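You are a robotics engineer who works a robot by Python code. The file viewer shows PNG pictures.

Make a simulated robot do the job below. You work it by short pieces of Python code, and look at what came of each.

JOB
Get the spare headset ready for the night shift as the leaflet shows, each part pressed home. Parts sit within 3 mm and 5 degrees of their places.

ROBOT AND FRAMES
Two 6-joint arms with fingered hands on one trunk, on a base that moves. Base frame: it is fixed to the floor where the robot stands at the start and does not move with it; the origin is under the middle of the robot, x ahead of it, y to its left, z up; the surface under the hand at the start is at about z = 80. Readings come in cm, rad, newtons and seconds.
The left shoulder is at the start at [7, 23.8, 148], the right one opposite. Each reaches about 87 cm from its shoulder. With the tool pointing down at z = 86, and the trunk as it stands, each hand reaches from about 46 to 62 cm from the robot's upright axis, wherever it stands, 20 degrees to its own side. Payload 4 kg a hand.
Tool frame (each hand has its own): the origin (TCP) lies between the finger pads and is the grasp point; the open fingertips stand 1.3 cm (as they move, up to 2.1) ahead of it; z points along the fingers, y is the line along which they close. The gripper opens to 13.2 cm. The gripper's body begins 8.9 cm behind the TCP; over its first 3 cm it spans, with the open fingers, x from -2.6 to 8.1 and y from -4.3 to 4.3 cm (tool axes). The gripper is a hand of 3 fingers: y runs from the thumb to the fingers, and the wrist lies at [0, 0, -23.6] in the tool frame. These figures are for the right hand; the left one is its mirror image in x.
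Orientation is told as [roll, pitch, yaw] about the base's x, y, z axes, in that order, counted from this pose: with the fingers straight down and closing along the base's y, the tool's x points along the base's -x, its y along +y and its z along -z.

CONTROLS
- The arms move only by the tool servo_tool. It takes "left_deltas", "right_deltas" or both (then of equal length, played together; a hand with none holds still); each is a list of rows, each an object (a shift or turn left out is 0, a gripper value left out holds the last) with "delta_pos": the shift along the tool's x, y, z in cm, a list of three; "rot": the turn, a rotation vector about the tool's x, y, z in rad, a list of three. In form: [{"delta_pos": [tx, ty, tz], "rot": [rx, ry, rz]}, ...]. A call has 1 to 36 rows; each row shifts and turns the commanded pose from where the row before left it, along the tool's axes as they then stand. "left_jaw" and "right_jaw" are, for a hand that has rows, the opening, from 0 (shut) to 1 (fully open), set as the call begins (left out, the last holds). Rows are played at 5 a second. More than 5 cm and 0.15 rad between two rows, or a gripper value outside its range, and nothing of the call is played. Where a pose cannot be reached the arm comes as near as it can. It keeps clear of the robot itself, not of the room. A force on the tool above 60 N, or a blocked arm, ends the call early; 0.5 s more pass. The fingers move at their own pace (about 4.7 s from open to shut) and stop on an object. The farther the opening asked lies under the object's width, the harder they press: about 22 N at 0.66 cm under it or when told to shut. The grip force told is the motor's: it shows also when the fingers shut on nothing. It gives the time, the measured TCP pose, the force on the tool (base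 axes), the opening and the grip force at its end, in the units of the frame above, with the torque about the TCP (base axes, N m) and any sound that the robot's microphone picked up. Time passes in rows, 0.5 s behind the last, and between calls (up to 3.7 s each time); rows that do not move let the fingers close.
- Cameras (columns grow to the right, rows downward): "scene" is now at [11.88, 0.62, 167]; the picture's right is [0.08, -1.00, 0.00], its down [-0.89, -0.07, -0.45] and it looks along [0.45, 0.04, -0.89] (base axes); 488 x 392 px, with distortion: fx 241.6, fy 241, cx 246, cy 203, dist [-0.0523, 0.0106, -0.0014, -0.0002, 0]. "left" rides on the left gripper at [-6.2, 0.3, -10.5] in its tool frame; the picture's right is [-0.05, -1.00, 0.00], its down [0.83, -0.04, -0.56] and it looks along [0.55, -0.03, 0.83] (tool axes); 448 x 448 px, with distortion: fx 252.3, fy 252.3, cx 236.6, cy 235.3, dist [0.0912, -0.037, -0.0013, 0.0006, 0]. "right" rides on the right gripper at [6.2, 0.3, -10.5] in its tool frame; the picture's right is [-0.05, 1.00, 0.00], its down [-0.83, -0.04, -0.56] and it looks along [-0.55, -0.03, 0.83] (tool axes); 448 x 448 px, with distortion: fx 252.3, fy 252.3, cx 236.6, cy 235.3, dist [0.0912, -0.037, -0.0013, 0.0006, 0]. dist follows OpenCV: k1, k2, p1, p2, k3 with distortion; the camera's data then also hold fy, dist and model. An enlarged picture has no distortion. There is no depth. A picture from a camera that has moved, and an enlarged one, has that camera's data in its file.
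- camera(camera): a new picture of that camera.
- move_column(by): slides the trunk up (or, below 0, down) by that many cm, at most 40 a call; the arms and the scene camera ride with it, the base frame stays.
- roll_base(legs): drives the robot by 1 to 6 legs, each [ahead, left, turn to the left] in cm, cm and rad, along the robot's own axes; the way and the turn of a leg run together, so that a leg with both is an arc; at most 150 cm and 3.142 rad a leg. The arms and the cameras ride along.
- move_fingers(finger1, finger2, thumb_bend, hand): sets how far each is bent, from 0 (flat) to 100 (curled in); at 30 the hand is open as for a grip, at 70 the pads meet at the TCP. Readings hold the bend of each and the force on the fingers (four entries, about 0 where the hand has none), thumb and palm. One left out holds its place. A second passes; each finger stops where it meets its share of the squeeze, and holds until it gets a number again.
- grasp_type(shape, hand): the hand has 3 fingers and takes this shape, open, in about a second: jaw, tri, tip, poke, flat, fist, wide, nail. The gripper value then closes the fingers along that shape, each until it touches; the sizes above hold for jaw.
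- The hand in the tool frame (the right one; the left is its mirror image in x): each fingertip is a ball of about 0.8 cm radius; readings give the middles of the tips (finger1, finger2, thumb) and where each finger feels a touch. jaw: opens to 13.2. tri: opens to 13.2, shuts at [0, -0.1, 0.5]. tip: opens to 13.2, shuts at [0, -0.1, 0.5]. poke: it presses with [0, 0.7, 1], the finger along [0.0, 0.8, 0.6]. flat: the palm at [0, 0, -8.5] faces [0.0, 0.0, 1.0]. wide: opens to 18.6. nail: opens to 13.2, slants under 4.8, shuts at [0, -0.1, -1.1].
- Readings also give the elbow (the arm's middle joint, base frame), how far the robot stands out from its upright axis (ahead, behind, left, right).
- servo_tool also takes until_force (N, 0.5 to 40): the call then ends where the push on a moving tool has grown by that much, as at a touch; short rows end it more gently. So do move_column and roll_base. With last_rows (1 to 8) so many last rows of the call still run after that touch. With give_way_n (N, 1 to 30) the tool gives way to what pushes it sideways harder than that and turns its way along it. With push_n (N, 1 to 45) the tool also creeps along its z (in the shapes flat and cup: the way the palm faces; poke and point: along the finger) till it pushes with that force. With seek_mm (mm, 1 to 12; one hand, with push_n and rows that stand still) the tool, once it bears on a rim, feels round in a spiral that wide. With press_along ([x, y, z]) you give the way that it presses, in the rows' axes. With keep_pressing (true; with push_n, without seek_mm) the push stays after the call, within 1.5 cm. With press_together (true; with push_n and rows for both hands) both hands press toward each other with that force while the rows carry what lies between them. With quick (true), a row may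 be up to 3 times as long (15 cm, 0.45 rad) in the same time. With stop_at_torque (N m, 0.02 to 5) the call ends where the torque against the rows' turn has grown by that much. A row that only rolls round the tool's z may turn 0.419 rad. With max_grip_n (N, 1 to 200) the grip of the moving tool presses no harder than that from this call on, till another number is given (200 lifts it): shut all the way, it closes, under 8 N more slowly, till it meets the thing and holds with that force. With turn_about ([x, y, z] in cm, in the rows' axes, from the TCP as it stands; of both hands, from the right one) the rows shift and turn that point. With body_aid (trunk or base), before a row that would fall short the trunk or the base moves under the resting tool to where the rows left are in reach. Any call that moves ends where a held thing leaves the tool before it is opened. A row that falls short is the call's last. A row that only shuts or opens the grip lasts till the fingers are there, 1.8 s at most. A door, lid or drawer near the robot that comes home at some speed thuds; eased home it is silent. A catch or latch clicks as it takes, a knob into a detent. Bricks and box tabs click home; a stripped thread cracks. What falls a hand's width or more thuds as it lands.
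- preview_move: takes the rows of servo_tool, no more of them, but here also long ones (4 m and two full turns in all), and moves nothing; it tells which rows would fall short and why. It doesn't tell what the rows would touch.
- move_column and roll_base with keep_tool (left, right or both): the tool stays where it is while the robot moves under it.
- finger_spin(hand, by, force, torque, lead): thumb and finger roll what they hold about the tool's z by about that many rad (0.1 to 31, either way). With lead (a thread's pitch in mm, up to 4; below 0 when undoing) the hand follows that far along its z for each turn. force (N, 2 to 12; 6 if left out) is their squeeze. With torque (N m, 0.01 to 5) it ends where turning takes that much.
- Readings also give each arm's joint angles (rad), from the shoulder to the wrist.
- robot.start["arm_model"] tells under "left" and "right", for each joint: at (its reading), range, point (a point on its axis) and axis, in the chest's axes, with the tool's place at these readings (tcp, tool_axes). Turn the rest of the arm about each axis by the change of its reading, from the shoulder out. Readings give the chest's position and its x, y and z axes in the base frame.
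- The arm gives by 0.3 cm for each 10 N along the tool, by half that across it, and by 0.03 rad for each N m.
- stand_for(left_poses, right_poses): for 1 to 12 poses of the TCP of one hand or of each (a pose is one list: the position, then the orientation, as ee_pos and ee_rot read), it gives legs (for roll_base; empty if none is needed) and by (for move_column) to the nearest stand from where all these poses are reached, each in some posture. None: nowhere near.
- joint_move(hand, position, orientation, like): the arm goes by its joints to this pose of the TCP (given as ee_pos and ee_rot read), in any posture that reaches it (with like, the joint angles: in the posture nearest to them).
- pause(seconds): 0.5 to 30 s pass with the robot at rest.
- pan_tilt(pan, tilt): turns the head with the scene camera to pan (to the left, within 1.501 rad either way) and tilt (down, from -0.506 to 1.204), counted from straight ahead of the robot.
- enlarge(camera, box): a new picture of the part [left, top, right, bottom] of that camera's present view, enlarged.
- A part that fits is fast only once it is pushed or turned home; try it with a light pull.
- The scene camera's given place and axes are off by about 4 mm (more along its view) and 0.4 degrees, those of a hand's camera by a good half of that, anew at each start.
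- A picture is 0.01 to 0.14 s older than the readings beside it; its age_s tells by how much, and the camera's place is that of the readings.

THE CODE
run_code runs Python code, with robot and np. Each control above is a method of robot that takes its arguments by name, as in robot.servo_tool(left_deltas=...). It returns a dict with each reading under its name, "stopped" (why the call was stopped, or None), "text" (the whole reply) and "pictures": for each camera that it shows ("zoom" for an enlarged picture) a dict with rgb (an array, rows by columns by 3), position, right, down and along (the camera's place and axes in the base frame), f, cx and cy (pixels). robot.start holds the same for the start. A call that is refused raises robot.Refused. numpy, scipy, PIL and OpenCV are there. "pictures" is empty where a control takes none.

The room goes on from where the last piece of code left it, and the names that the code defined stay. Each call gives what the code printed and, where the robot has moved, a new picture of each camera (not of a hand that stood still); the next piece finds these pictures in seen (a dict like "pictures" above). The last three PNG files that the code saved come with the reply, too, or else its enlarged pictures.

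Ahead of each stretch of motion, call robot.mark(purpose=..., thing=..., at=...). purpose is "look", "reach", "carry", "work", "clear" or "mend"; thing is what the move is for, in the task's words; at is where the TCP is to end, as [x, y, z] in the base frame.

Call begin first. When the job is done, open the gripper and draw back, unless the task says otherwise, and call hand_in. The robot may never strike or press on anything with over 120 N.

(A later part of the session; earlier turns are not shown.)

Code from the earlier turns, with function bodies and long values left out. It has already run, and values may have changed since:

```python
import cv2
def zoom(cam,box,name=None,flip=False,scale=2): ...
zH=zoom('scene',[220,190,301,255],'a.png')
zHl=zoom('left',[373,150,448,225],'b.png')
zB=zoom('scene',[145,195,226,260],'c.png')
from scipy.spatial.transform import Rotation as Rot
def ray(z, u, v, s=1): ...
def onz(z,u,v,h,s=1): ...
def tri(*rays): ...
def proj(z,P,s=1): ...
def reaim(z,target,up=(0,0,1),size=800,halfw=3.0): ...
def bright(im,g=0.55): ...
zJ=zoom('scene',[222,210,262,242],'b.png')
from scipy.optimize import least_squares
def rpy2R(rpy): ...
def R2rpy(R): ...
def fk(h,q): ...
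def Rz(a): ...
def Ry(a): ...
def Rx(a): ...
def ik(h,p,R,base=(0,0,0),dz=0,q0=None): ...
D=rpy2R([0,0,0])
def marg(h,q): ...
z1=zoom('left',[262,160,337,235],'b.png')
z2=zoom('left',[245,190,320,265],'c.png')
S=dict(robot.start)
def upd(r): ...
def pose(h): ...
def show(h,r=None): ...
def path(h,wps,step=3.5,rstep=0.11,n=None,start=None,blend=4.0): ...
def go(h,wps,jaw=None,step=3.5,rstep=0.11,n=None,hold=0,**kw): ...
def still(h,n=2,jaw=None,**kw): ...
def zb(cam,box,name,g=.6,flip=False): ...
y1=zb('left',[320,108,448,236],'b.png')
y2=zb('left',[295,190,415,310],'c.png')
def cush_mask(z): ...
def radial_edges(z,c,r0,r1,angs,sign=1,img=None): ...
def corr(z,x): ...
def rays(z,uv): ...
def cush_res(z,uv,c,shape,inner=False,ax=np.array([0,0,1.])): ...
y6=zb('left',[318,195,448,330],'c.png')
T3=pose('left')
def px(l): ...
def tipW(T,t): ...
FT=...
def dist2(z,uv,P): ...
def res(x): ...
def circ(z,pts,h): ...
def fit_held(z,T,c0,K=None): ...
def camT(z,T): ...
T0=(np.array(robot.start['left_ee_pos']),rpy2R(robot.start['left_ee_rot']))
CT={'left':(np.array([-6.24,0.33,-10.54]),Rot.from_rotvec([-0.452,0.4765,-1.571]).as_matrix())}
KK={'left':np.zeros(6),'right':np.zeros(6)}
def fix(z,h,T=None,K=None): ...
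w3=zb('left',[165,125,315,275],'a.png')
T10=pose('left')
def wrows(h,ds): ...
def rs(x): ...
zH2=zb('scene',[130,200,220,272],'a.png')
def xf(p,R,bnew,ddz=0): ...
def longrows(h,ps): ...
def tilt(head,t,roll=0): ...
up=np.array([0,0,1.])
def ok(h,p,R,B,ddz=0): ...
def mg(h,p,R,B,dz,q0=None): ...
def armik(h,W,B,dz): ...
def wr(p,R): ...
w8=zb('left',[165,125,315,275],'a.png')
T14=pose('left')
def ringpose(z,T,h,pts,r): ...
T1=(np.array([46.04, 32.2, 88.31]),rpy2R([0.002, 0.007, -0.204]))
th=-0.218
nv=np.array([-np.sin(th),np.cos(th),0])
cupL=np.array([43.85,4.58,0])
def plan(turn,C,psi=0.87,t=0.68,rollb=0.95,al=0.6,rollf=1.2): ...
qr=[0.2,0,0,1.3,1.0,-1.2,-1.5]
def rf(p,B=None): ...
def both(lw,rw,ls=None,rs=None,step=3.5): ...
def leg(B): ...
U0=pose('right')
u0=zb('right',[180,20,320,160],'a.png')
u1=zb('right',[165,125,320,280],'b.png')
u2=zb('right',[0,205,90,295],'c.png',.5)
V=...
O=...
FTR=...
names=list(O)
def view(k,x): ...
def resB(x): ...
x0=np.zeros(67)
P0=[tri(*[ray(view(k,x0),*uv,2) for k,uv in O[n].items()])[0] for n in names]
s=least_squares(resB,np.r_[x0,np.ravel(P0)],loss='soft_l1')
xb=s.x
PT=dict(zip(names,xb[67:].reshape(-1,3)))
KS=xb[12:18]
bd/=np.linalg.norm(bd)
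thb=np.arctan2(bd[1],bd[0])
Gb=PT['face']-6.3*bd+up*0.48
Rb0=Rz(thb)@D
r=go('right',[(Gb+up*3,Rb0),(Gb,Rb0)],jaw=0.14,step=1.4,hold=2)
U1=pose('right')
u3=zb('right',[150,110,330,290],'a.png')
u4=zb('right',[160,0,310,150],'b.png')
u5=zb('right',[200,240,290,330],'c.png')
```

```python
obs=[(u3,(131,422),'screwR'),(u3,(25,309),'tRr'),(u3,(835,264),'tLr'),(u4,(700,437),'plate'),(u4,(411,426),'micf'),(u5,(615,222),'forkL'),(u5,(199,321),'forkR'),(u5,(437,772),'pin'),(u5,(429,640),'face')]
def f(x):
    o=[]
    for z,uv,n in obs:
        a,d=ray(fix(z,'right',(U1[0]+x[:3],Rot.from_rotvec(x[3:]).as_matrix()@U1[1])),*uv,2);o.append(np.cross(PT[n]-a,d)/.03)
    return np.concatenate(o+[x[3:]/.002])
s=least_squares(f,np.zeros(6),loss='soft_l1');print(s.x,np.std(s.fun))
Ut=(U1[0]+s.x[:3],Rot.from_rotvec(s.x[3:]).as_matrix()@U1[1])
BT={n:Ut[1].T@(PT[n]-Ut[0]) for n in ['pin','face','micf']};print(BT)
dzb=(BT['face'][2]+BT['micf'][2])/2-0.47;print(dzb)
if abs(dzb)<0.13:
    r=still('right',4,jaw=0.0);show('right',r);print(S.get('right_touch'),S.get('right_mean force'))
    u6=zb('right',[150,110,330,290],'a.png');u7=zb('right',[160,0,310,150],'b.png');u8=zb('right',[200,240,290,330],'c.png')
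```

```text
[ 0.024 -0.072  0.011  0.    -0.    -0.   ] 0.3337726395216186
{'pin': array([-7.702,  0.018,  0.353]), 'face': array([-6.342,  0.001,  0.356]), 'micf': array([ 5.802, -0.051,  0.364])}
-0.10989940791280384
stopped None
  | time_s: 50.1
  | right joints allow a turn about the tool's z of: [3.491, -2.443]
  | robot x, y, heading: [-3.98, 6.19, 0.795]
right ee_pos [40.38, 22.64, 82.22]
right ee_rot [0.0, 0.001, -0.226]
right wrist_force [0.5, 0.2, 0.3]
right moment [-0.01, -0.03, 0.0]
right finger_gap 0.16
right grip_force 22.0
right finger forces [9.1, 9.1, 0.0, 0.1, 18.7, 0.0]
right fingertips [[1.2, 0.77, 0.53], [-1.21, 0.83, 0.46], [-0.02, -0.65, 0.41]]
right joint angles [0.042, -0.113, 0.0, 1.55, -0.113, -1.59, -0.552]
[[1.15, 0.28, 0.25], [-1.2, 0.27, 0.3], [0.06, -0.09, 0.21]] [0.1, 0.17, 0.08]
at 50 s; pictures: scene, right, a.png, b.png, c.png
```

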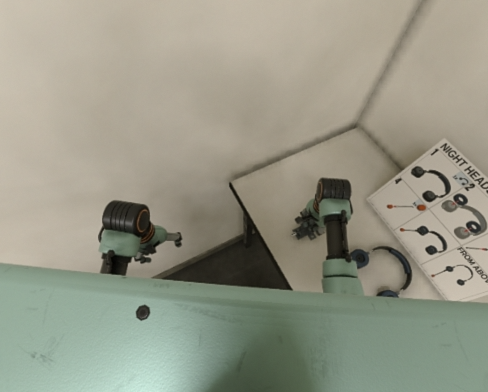

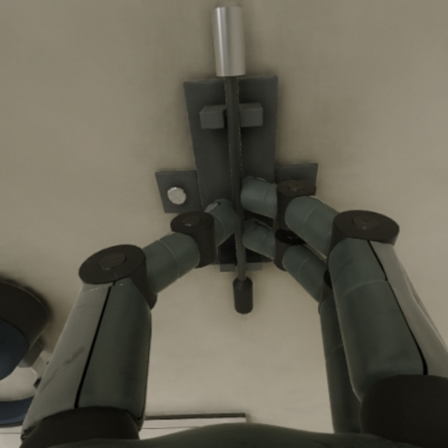

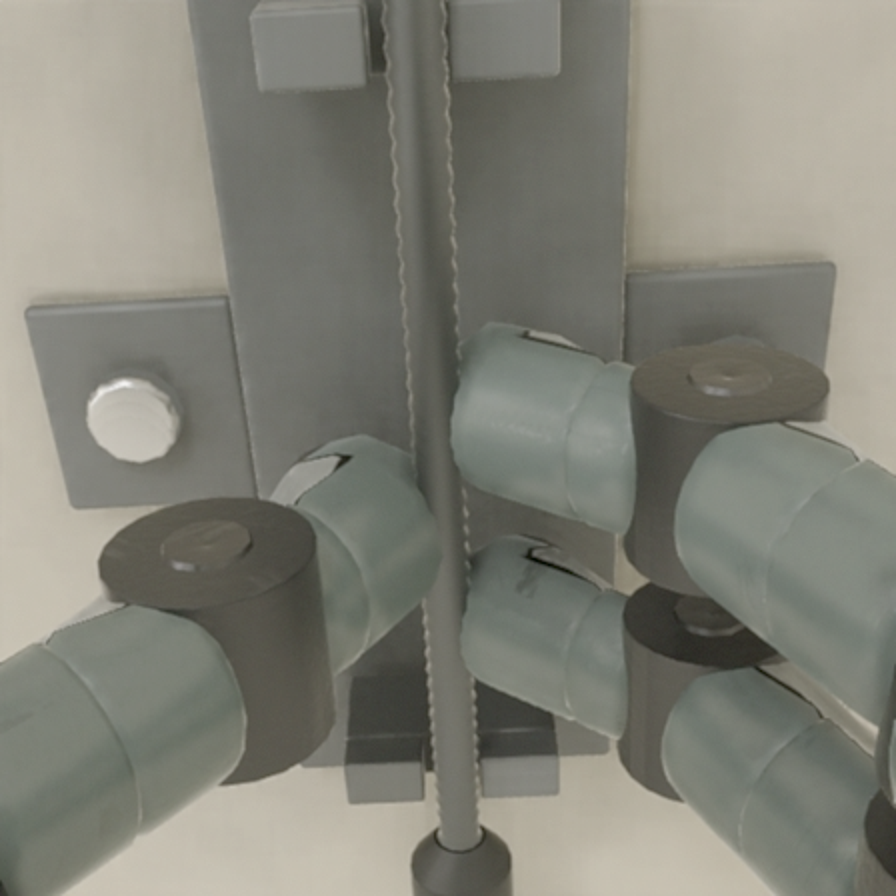

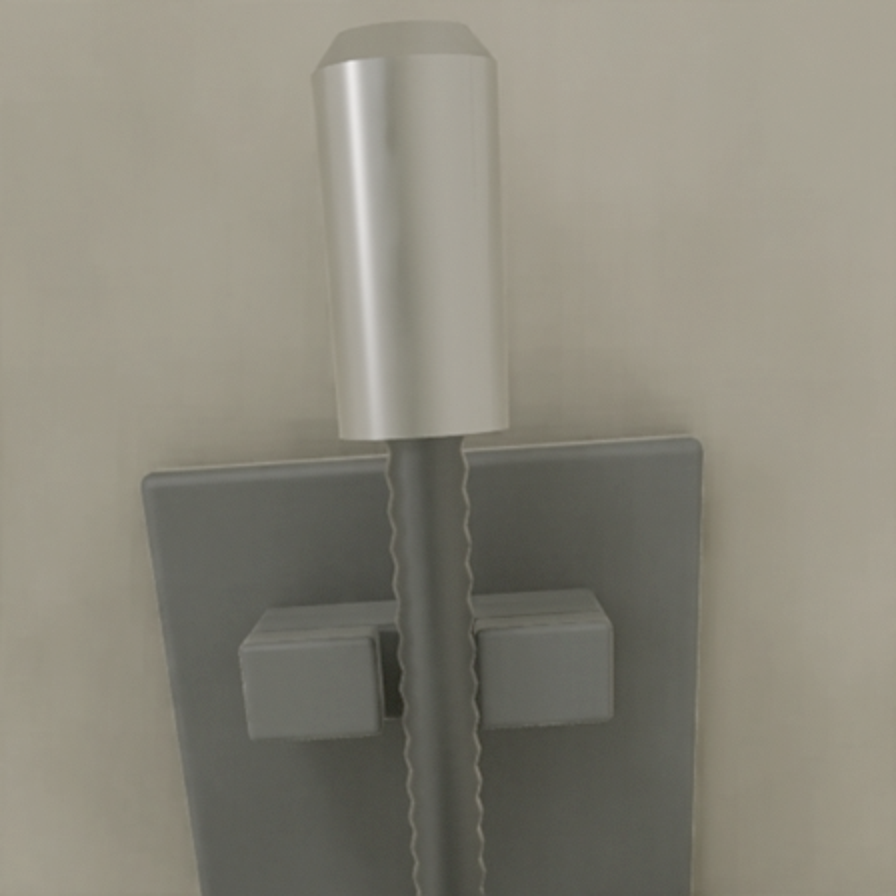

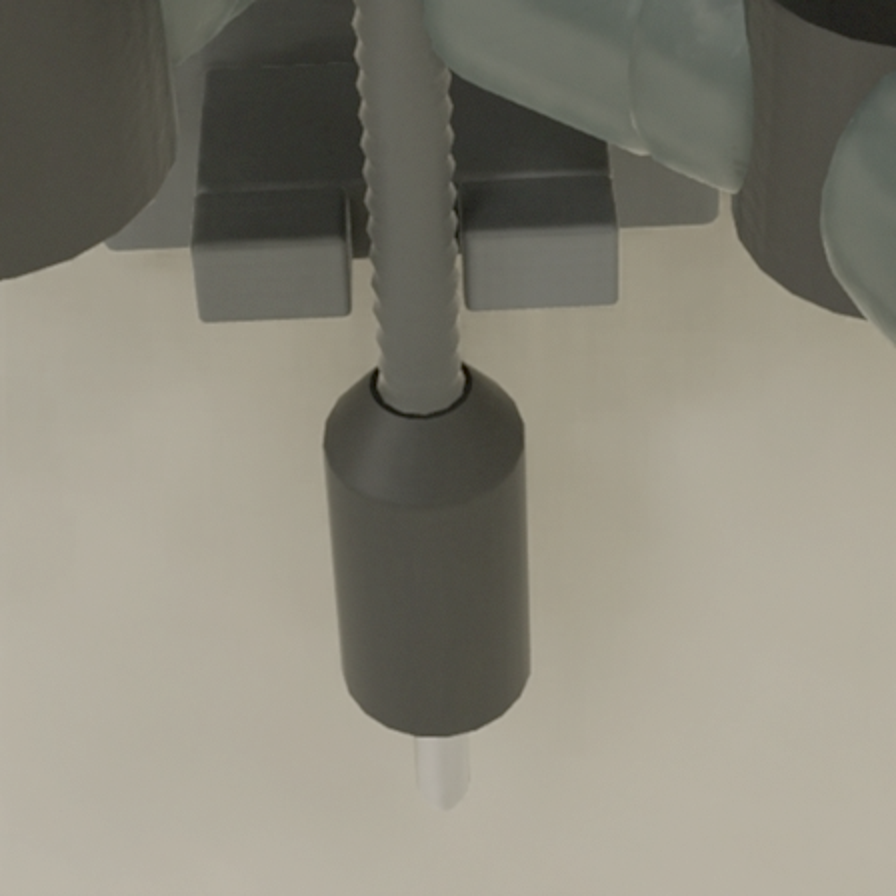

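```python
r=upd(robot.pause(seconds=1.0));show('right',r);print(S.get('right_touch'))
u7b=zb('right',[160,0,310,150],'b.png');u8b=zb('right',[200,240,290,330],'c.png')
def shift(a,b,box):
    g=lambda z:cv2.resize(cv2.cvtColor(z['rgb'],cv2.COLOR_RGB2GRAY),None,fx=2,fy=2,interpolation=cv2.INTER_CUBIC)
    t=g(a)[box[1]:box[3],box[0]:box[2]];m=cv2.matchTemplate(g(b),t,cv2.TM_CCOEFF_NORMED);_,v,_,l=cv2.minMaxLoc(m);return l[0]-box[0],l[1]-box[1],round(v,3)
print(shift(u8,u8b,[300,400,560,830]),shift(u7,u7b,[320,380,530,450]))
```

```text
stopped None
  | time_s: 51.1
  | robot x, y, heading: [-3.98, 6.19, 0.795]
right ee_pos [40.39, 22.64, 82.23]
right ee_rot [0.0, 0.001, -0.226]
right wrist_force [0.3, 0.0, 0.4]
right moment [0.01, -0.03, -0.04]
right finger_gap 0.16
right grip_force 21.6
right finger forces [9.1, 9.0, 0.1, 0.1, 18.7, 0.1]
right fingertips [[1.2, 0.77, 0.53], [-1.21, 0.83, 0.46], [-0.02, -0.65, 0.41]]
right joint angles [0.042, -0.113, 0.0, 1.55, -0.113, -1.59, -0.552]
[[1.02, 0.24, 0.17], [-1.17, 0.3, 0.26], [-0.01, -0.07, 0.18]]
(0, 0, 1.0) (0, 0, 0.999)
at 51 s; pictures: scene, b.png, c.png
```

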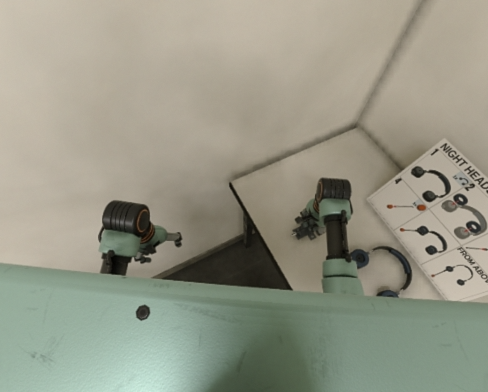

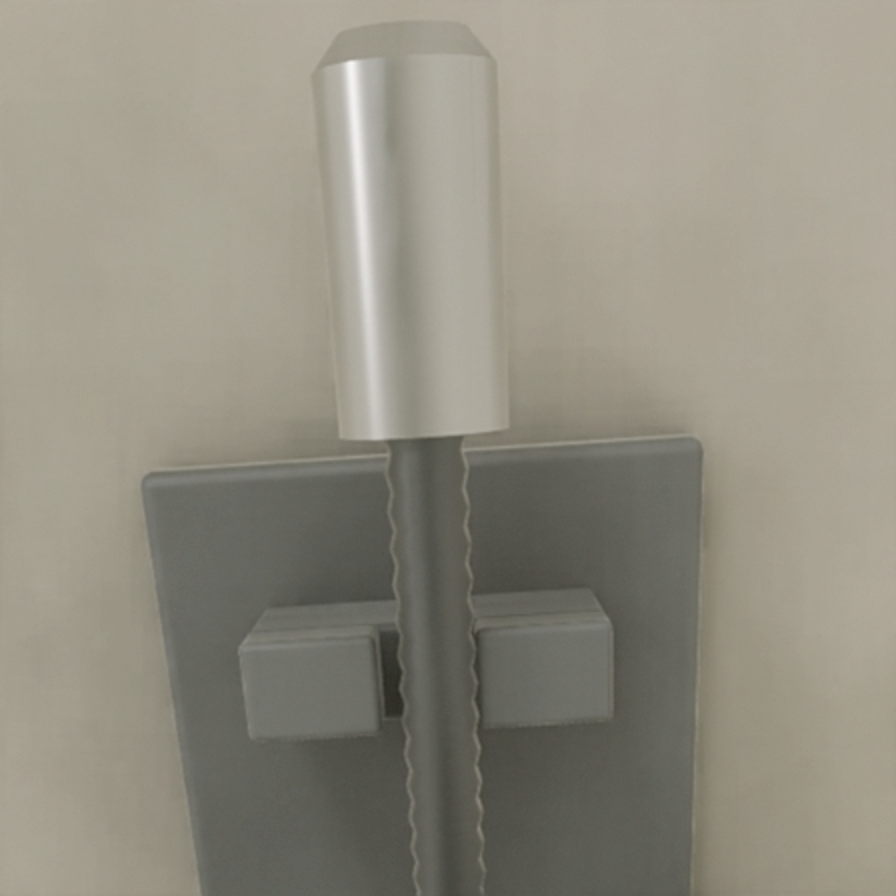

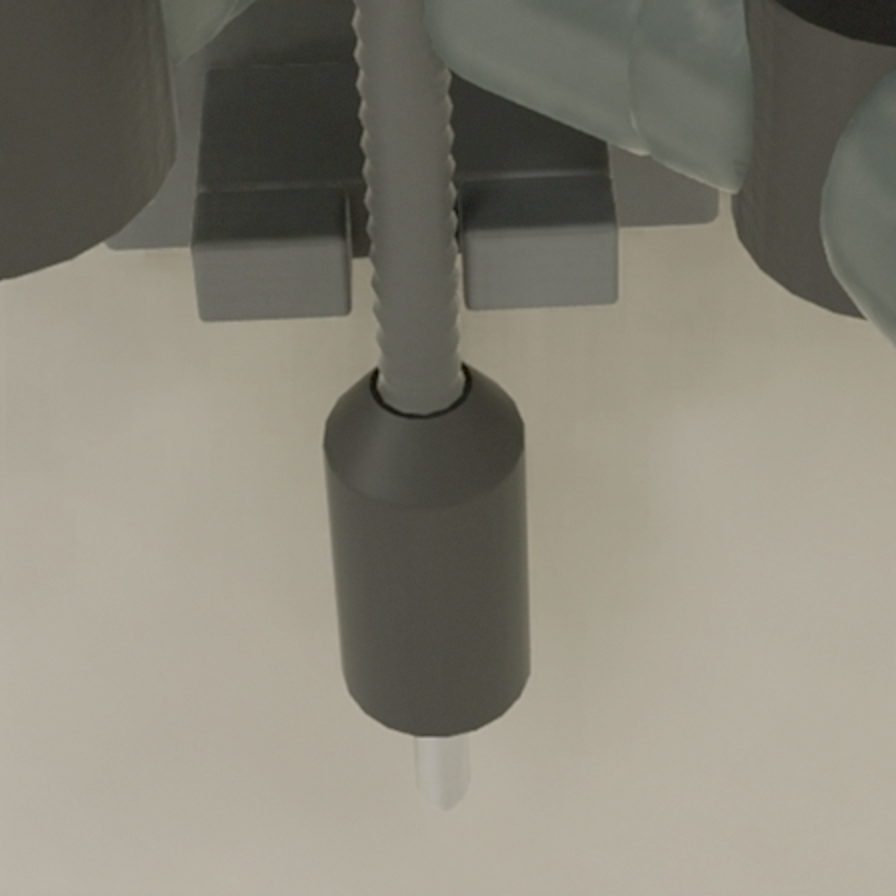

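```python
B4=(0,1.5,-0.14)
for psi in [0.785]:
    RLg=tilt(th+psi+np.pi,0.68,np.pi)
    print(mg('left',cupL+up*81.8-0.48*RLg[:,2],RLg,B4,-8))
robot.mark(purpose='carry',thing='microphone boom',at=[36.5,-5,89])
p=pose('right')[0]
r=go('right',[(p+up*1.2,None),(p+[0.3,-0.6,6.8],None)],step=1.5);show('right',r)
u8c=zb('right',[200,240,290,330],'c.png');sh=shift(u8,u8c,[340,420,520,730]);print(sh)
if r['stopped'] is None and abs(sh[1])<25:
    r=upd(robot.roll_base(legs=[leg(B4)]));show('right',r);show('left')
    sc=robot.camera(camera='scene')['pictures']['scene'];c=proj(sc,[45,-2,82])[0]
    zH3=zb('scene',[int(c[0]-43),int(c[1]-37),int(c[0]+43),int(c[1]+32)],'a.png')
    u7c=zb('right',[160,0,310,150],'b.png');u8c=zb('right',[200,240,290,330],'c.png')
```

```text
(np.float64(0.075), array([ 0.51, -0.08,  0.75,  0.39, -1.76,  2.31]))
stopped None
  | time_s: 52.8
  | right joints allow a turn about the tool's z of: [3.491, -2.269]
  | robot x, y, heading: [-3.98, 6.19, 0.795]
right ee_pos [40.67, 21.83, 89.19]
right ee_rot [0.002, 0.001, -0.226]
right wrist_force [-0.1, -0.7, 0.5]
right moment [-0.03, -0.01, -0.02]
right finger_gap 0.16
right grip_force 22.0
right finger forces [9.1, 9.1, 0.1, 0.1, 18.6, 0.0]
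right fingertips [[1.2, 0.77, 0.53], [-1.21, 0.83, 0.46], [-0.02, -0.65, 0.41]]
right joint angles [0.042, -0.119, 0.0, 1.77, -0.122, -1.808, -0.578]
(0, 0, 0.995)
stopped None
  | time_s: 55.7
  | robot x, y, heading: [0.26, 1.25, -0.167]
right ee_pos [38.85, -26.22, 89.31]
right ee_rot [0.0, -0.001, -1.182]
right wrist_force [1.0, 0.2, 0.3]
right moment [0.01, 0.04, 0.01]
right finger_gap 0.18
right grip_force 21.9
right finger forces [9.0, 9.1, 0.0, 0.1, 18.3, 0.1]
right fingertips [[1.2, 0.77, 0.53], [-1.21, 0.83, 0.46], [-0.02, -0.65, 0.41]]
right joint angles [0.042, -0.119, 0.0, 1.77, -0.12, -1.808, -0.578]
left ee_pos [32.73, 21.55, 89.48]
left ee_rot [-0.004, 0.005, 0.322]
left wrist_force [-0.8, -0.2, -0.1]
left moment [0.03, 0.05, -0.01]
left finger_gap 7.54
left grip_force 0.1
left finger forces [0.1, 0.0, 0.1, 0.0, 0.0, 0.1]
left fingertips [[-1.18, 4.62, 0.49], [1.19, 4.59, 0.47], [-0.01, -4.71, 0.46]]
left joint angles [-0.398, 0.12, 0.0, 2.183, 0.119, -1.782, 2.131]
at 56 s; pictures: scene, right, left, a.png, b.png, c.png
```

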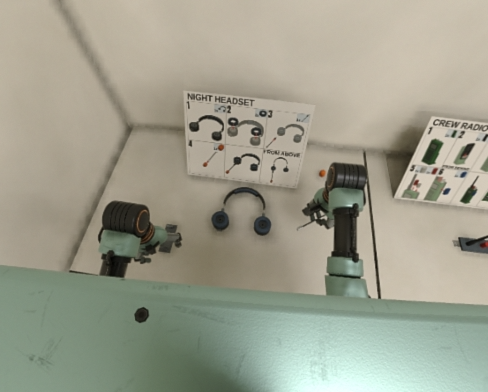

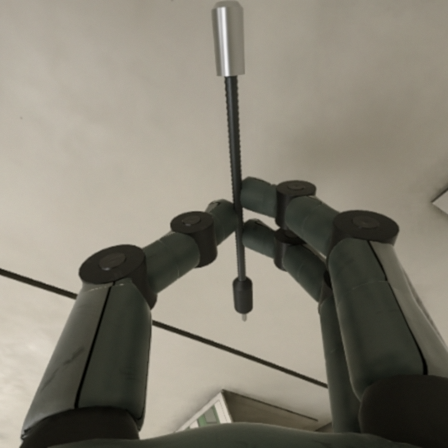

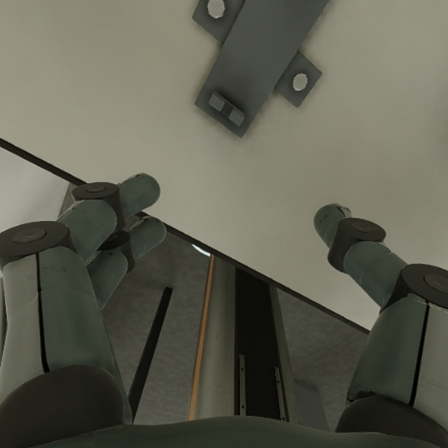

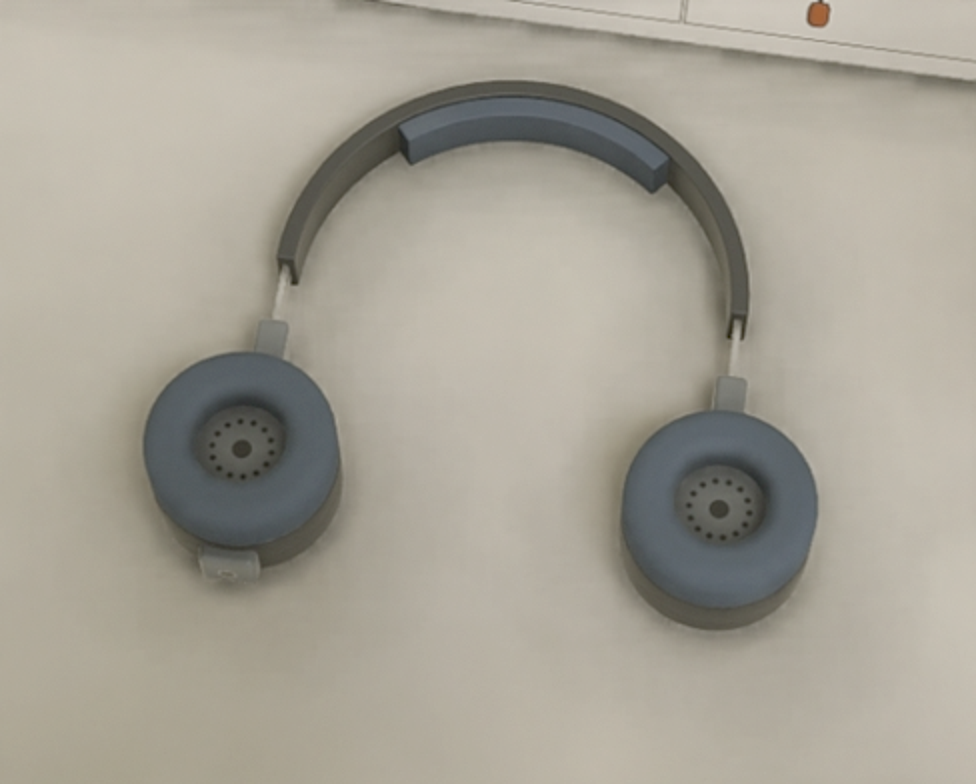

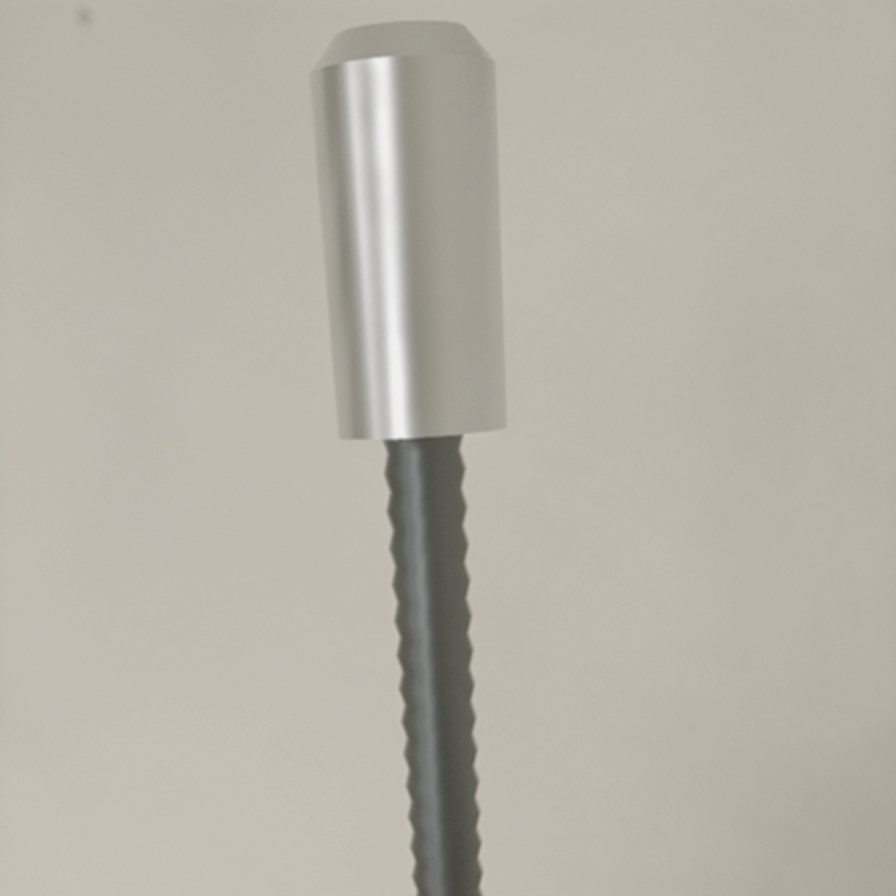

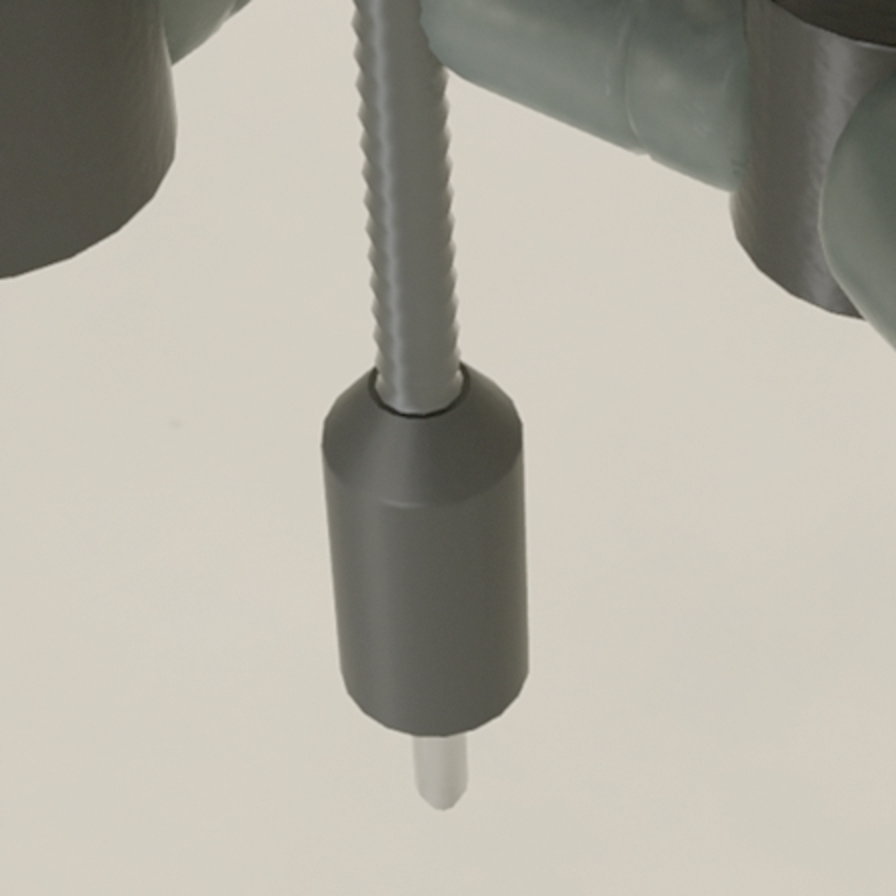

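```python
z=corr(zH3,KS);dl,dr=onz(z,241,449,83,2),onz(z,719,509,83,2);print(dl,dr,np.arctan2(*(dl-dr)[1::-1])-np.pi/2)
cupL=np.r_[(dl[:2]+PT['dotL'][:2])/2,0];th=-0.221
RLg=tilt(th+0.785+np.pi,0.68,np.pi);PLg=cupL+up*81.92-0.48*RLg[:,2]-0.08*RLg[:,1]
wp=[([40,14,90],tilt(th+0.7+np.pi,0.3,np.pi)),(PLg-3*RLg[:,2]+up*2.8,RLg),(PLg,RLg)]
t=robot.preview_move(left_deltas=path('left',wp,2.5,0.09))['text'];print(t)
assert t.startswith('every') and np.linalg.norm(dl[:2]-PT['dotL'][:2])<0.7
robot.mark(purpose='reach',thing='headset (cup with the jack)',at=PLg.tolist())
r=go('left',wp,jaw=0.6,step=2.5,rstep=0.09,hold=2);show('left',r)
T16=pose('left');v0=zb('left',[130,110,350,330],'a.png')
def zs(P,name,w=81,g=.6):
    sc=robot.camera(camera='scene')['pictures']['scene'];c=proj(corr(sc,KS),P)[0];h=w*392/488
    return zb('scene',[int(c[0]-w/2),int(c[1]-h/2),int(c[0]-w/2)+w,int(c[1]-h/2)+int(h)],name,g)
v1=zs(cupL+up*82,'b.png')
```

```text
[43.968  4.644 83.   ] [40.817 -9.395 83.   ] -0.22081954891315903
left hand would fall short: row 5, 6, 7, 8 (row 5: joint 5 at its end (1 is at the shoulder); short by 0.6 cm and 0.017 rad; another posture of the arm reaches the last pose; with body_aid the robot looks for a place from which the rows are in reach)
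left fingertips at the last pose, as now bent (base frame): [[42.4, 8.9, 81.1], [40.8, 7.9, 82.7], [46.6, 0.6, 82.0]]
Traceback (most recent call last):
  File "code42", line 6, in <module>
    assert t.startswith('every') and np.linalg.norm(dl[:2]-PT['dotL'][:2])<0.7
           ^^^^^^^^^^^^^^^^^^^^^^^^^^^^^^^^^^^^^^^^^^^^^^^^^^^^^^^^^^^^^^^^^^^
AssertionError
at 56 s; pictures: scene
```

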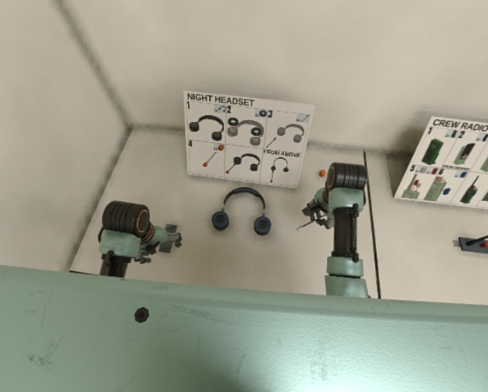

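```python
B=tuple(S['robot x, y, heading'])
for psi,turn,C in [(0.785,0.5,[45,-3.5,88.5]),(0.785,0.4,[45,-3.5,88.5]),(0.785,0.3,[45,-3.5,88.5]),(0.785,0.4,[45,-4.5,88])]:
    _,_,Rb,Rf=plan(turn,C,psi,rollb=1.0)
    RL=tilt(th+psi+turn+np.pi,0.68,np.pi);PL=np.array(C)+up*0.75-0.48*RL[:,2]
    print(psi,turn,C,'L',mg('left',PL,RL,B,-8))
    for x in Rb+Rf: print(' R',mg('right',*x,B,-8,qr))
wp=[([41,14,88.8],tilt(th+0.7+np.pi,0.22,np.pi)),(PLg-2.5*RLg[:,2]+up*2.8,tilt(th+0.785+np.pi,0.6,np.pi)),(PLg,RLg)]
print(robot.preview_move(left_deltas=path('left',wp,2.5,0.09))['text'])
```

```text
0.785 0.5 [45, -3.5, 88.5] L (np.float64(0.007812499999999972), array([ 0.26, -0.16,  1.35,  0.51, -1.79,  2.93]))
 R (np.float64(0.0433333333333333), array([ 0.01, -0.08,  1.45,  0.84, -1.87, -1.91]))
 R (np.float64(0.05333333333333331), array([ 0.12, -0.11,  1.32,  0.82, -1.84, -1.92]))
 R (np.float64(0.23781249999999998), array([-0.7 ,  0.07,  1.69,  1.77, -0.99,  0.7 ]))
 R (np.float64(0.17781249999999998), array([-0.61,  0.01,  1.66,  1.67, -0.99,  0.78]))
0.785 0.4 [45, -3.5, 88.5] L (np.float64(0.010234374999999962), array([ 0.31, -0.16,  1.28,  0.49, -1.83,  2.84]))
 R (np.float64(0.06666666666666665), array([-0.07, -0.1 ,  1.53,  0.85, -1.8 , -1.85]))
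 R (np.float64(0.04781249999999998), array([ 0.05, -0.12,  1.4 ,  0.83, -1.78, -1.85]))
 R (np.float64(0.12781249999999997), array([-0.77, -0.04,  1.7 ,  1.77, -0.93,  0.62]))
 R (np.float64(0.08781249999999997), array([-0.67, -0.08,  1.68,  1.67, -0.92,  0.71]))
0.785 0.3 [45, -3.5, 88.5] L (np.float64(0.012343749999999959), array([ 0.36, -0.17,  1.2 ,  0.46, -1.86,  2.76]))
 R (np.float64(0.04781249999999998), array([-0.14, -0.12,  1.6 ,  0.85, -1.72, -1.8 ]))
 R (np.float64(0.03781249999999997), array([-0.02, -0.13,  1.48,  0.84, -1.7 , -1.79]))
 R (np.float64(0.01781249999999998), array([-0.82, -0.15,  1.7 ,  1.78, -0.88,  0.52]))
 R (np.float64(-0.012187500000000018), array([-0.73, -0.18,  1.68,  1.69, -0.86,  0.62]))
0.785 0.4 [45, -4.5, 88] L (np.float64(-0.00734375000000001), array([ 0.32, -0.18,  1.24,  0.47, -1.8 ,  2.84]))
 R (np.float64(0.06999999999999999), array([-0.06, -0.07,  1.51,  0.88, -1.79, -1.86]))
 R (np.float64(0.07666666666666666), array([ 0.06, -0.09,  1.38,  0.86, -1.77, -1.86]))
 R (np.float64(0.15781249999999997), array([-0.75, -0.01,  1.68,  1.81, -0.93,  0.61]))
 R (np.float64(0.11781249999999997), array([-0.66, -0.05,  1.66,  1.71, -0.91,  0.7 ]))
every row is in reach
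left fingertips at the last pose, as now bent (base frame): [[42.4, 8.9, 81.2], [40.8, 7.9, 82.7], [46.6, 0.5, 82.0]]
at 56 s; pictures: scene
```

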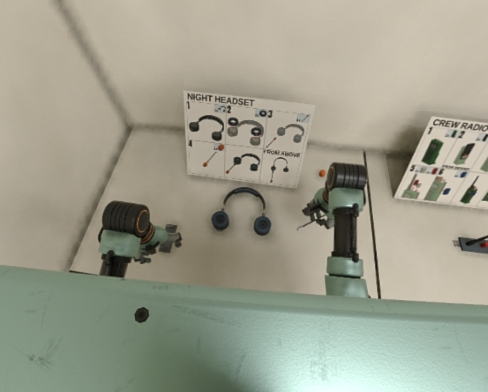

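```python
robot.mark(purpose='reach',thing='headset (cup with the jack)',at=PLg.tolist())
r=go('left',wp,jaw=0.6,step=2.2,rstep=0.09,hold=2);show('left',r)
T16=pose('left');v0=zb('left',[130,110,350,330],'a.png',flip=True)
def zs(P,name,w=81,g=.6):
    sc=robot.camera(camera='scene')['pictures']['scene'];c=proj(corr(sc,KS),P)[0];h=w*392/488
    return zb('scene',[int(c[0]-w/2),int(c[1]-h/2),int(c[0]-w/2)+w,int(c[1]-h/2)+int(h)],name,g)
v1=zs(cupL+up*82,'b.png');print(PLg)
```

```text
stopped None
  | time_s: 59.2
  | left joints allow a turn about the tool's z of: [5.236, -0.698]
  | robot x, y, heading: [0.26, 1.25, -0.166]
left ee_pos [44.32, 4.64, 82.01]
left ee_rot [0.005, 0.675, 0.565]
left wrist_force [-0.4, 0.3, 1.0]
left moment [0.03, 0.06, 0.01]
left finger_gap 7.81
left grip_force 0.1
left finger forces [0.6, 0.0, 0.0, 0.1, 0.0, 0.1]
left fingertips [[-1.24, 4.68, 0.58], [1.24, 4.74, 0.42], [-0.02, -4.82, 0.41]]
left joint angles [0.503, -0.052, 0.0, 0.75, 0.407, -1.756, 2.307]
[44.234  4.723 82.293]
at 59 s; pictures: scene, left, a.png, b.png
```

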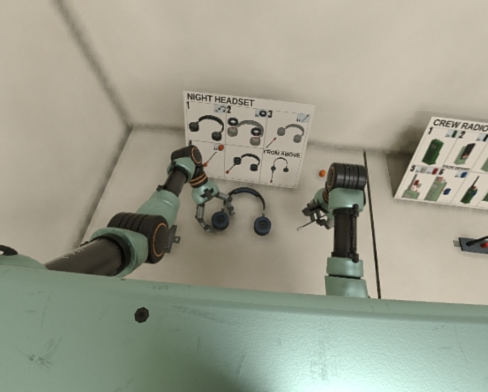

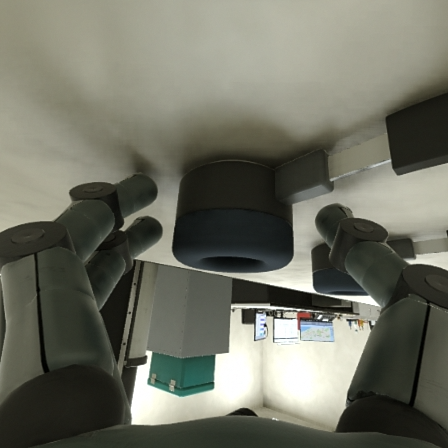

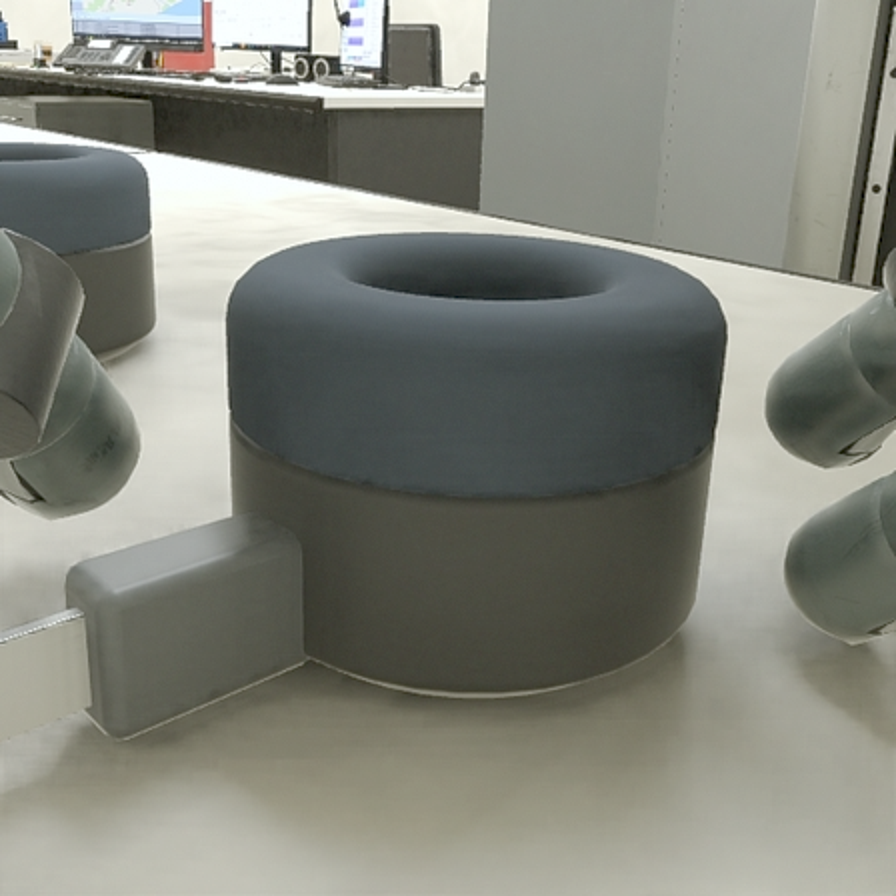

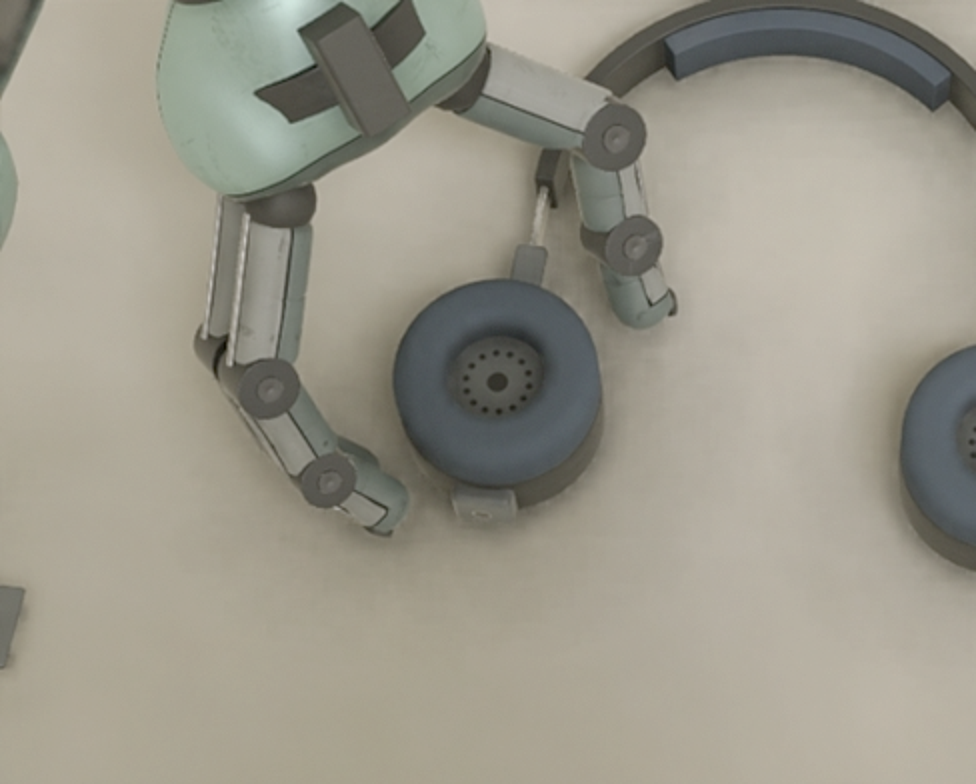

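```python
fl=lambda l:[(895-u,895-v) for u,v in l]
seam=fl([(238,428),(270,455),(330,479),(400,493),(480,499),(560,495),(630,483),(685,462),(711,443)])
a=ringpose(v0,T16,'left',seam,2.89);print(a)
print(circ(fix(v0,'left',T16),seam,82.2),camT(v0,T16))
off=np.r_[a[0][:2],0]-0.48*RLg[:,2]-0.06*RLg[:,1]-T16[0];off[2]=0.15;print(off)
assert np.linalg.norm(off)<0.8
r=upd(robot.servo_tool(left_deltas=wrows('left',[off/2]*2+[[0,0,0]]*6),left_jaw=0.33));show('left',r);print(S['left_touch'],S['left_mean force'])
T17=pose('left');v2=zb('left',[130,110,350,330],'a.png',flip=True);v3=zs(cupL+up*82-6*nv,'b.png',100)
```

```text
(array([43.737,  4.388, 82.309]), array([0.677, 0.098, 0.159]))
(array([43.465,  4.212,  2.965]), 0.025) (array([ -6.232,   0.172, -10.713]), array([-0.453,  0.477, -1.569]))
[-0.296 -0.142  0.15 ]
stopped None
  | time_s: 60.9
  | left joints allow a turn about the tool's z of: [5.236, -0.698]
  | robot x, y, heading: [0.26, 1.25, -0.166]
  | heard: pop
left ee_pos [44.14, 4.49, 82.27]
left ee_rot [0.007, 0.673, 0.566]
left wrist_force [-0.8, 0.0, 0.0]
left moment [0.05, -0.03, 0.03]
left finger_gap 5.01
left grip_force 22.2
left finger forces [10.9, 10.3, 0.0, 0.0, 20.7, 0.1]
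left fingertips [[-1.26, 3.35, 0.49], [1.2, 3.4, 0.47], [0.03, -3.33, 0.37]]
left joint angles [0.483, -0.058, 0.0, 0.789, 0.403, -1.773, 2.32]
[[-0.99, 2.92, 0.59], [0.9, 2.83, 0.41], [0.03, -2.72, 0.4]] [-0.09, -0.14, -0.13]
at 61 s; pictures: scene, left, a.png, b.png
```

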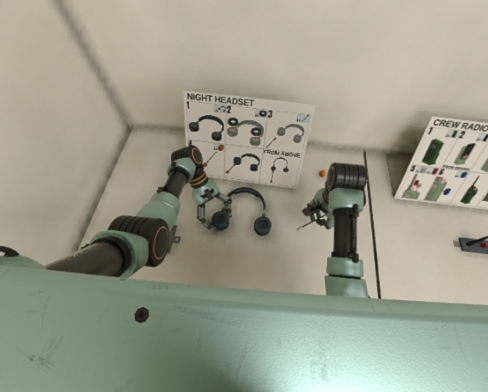

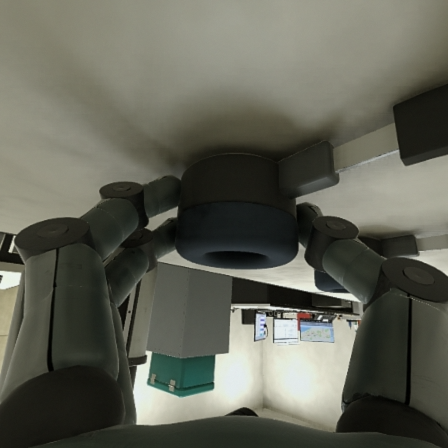

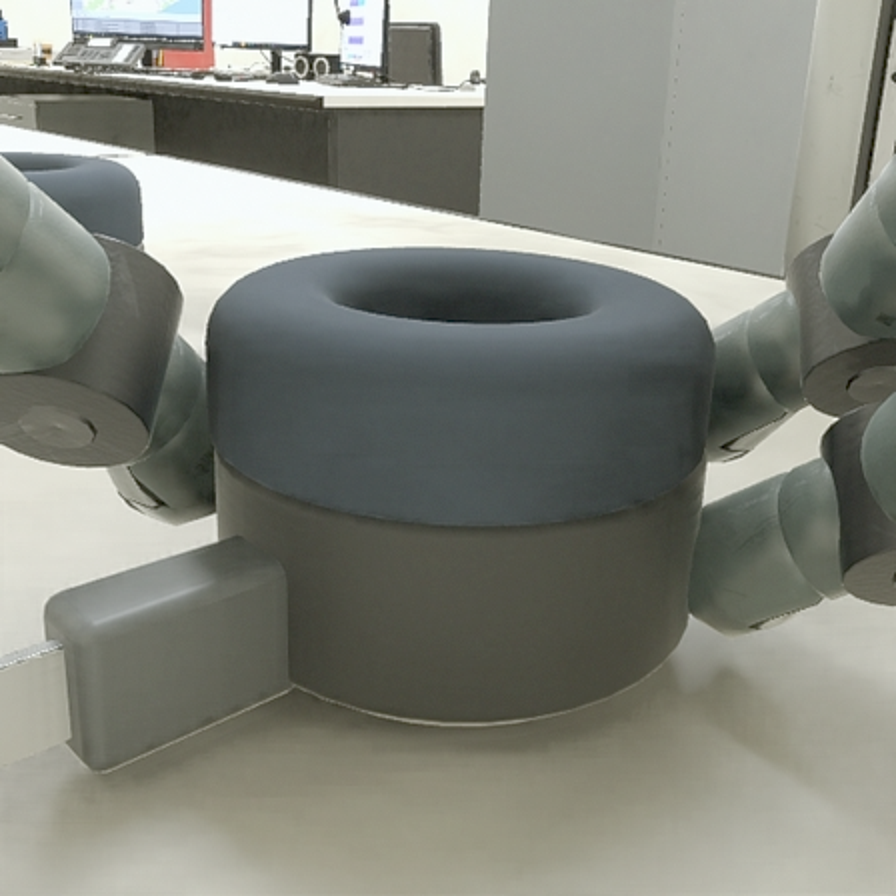

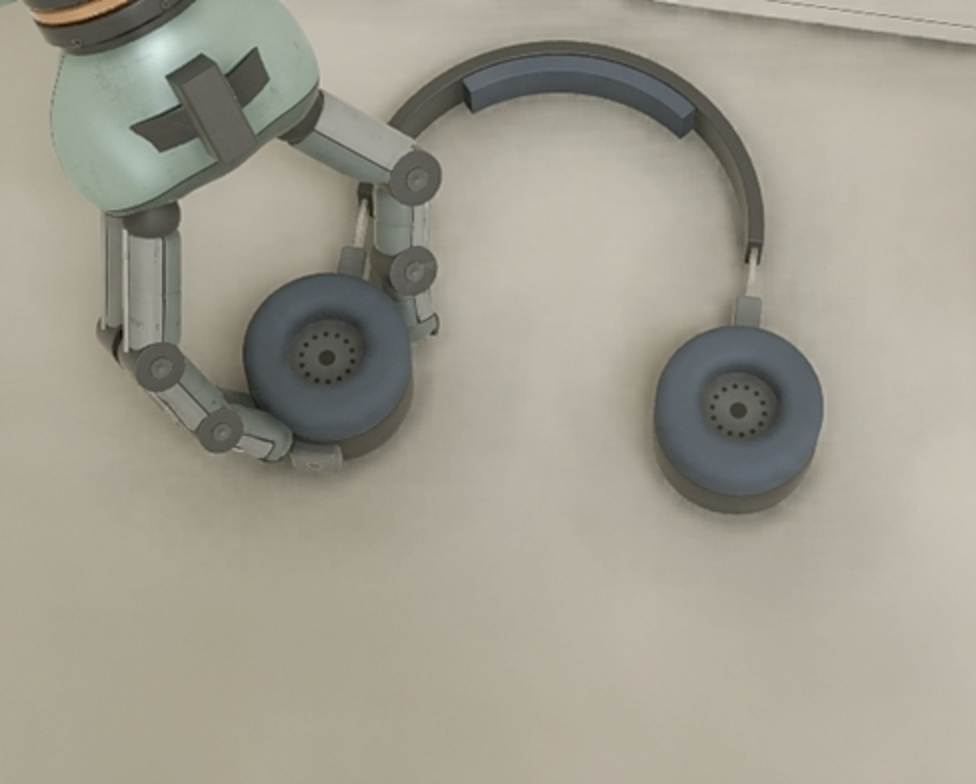

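```python
z=corr(v3,KS);dl,dr=onz(z,327,358,83,2),onz(z,738,410,83,2);print(dl,dr,np.arctan2(*(dl-dr)[1::-1])-np.pi/2,onz(corr(v1,KS),497,382,83,2))
Rv=Rz(th)@D;cl=np.r_[dl[:2]-[0.03,0.03],0]
robot.mark(purpose='mend',thing='second ear cushion',at=(cl+up*83.8).tolist())
r=still('left',1,jaw=0.62);show('left',r)
r=go('left',[(cl+up*83.85,Rv)],rstep=0.12,hold=2);show('left',r)
T18=pose('left');v4=zb('left',[165,125,315,275],'a.png');print(camT(v4,T18))
```

```text
[44.008  4.507 83.   ] [40.847 -9.514 83.   ] -0.2217639319687712 [43.965  4.606 83.   ]
stopped None
  | time_s: 62.4
  | left joints allow a turn about the tool's z of: [5.236, -0.698]
  | robot x, y, heading: [0.26, 1.25, -0.166]
  | heard: snap
left ee_pos [44.14, 4.49, 82.29]
left ee_rot [0.005, 0.675, 0.563]
left wrist_force [0.0, -0.1, 0.1]
left moment [0.0, 0.0, -0.02]
left finger_gap 8.02
left grip_force 0.0
left finger forces [0.1, 0.1, 0.1, 0.1, 0.1, 0.0]
left fingertips [[-1.19, 4.82, 0.47], [1.27, 4.8, 0.55], [0.0, -4.98, 0.32]]
left joint angles [0.483, -0.056, 0.0, 0.789, 0.405, -1.773, 2.318]
stopped None
  | time_s: 63.8
  | left hand out of reach, approached as far as the arm can: row 6 (row 6: the arm would meet the robot's body; short by 0.2 cm and 0.122 rad)
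  | left joints allow a turn about the tool's z of: [5.061, -0.873]
  | robot x, y, heading: [0.26, 1.25, -0.166]
left ee_pos [43.89, 4.55, 83.07]
left ee_rot [-0.075, 0.4, 0.217]
left wrist_force [0.2, 0.7, -0.4]
left moment [0.0, -0.02, 0.01]
left finger_gap 8.07
left grip_force 0.0
left finger forces [0.1, 0.0, 0.0, 0.0, 0.0, 0.1]
left fingertips [[-1.19, 4.82, 0.47], [1.27, 4.8, 0.55], [0.0, -4.98, 0.32]]
left joint angles [0.305, -0.169, 0.0, 1.168, 0.084, -1.801, 2.053]
(array([ -6.285,   0.172, -10.571]), array([-0.452,  0.476, -1.569]))
at 64 s; pictures: scene, left, a.png
```

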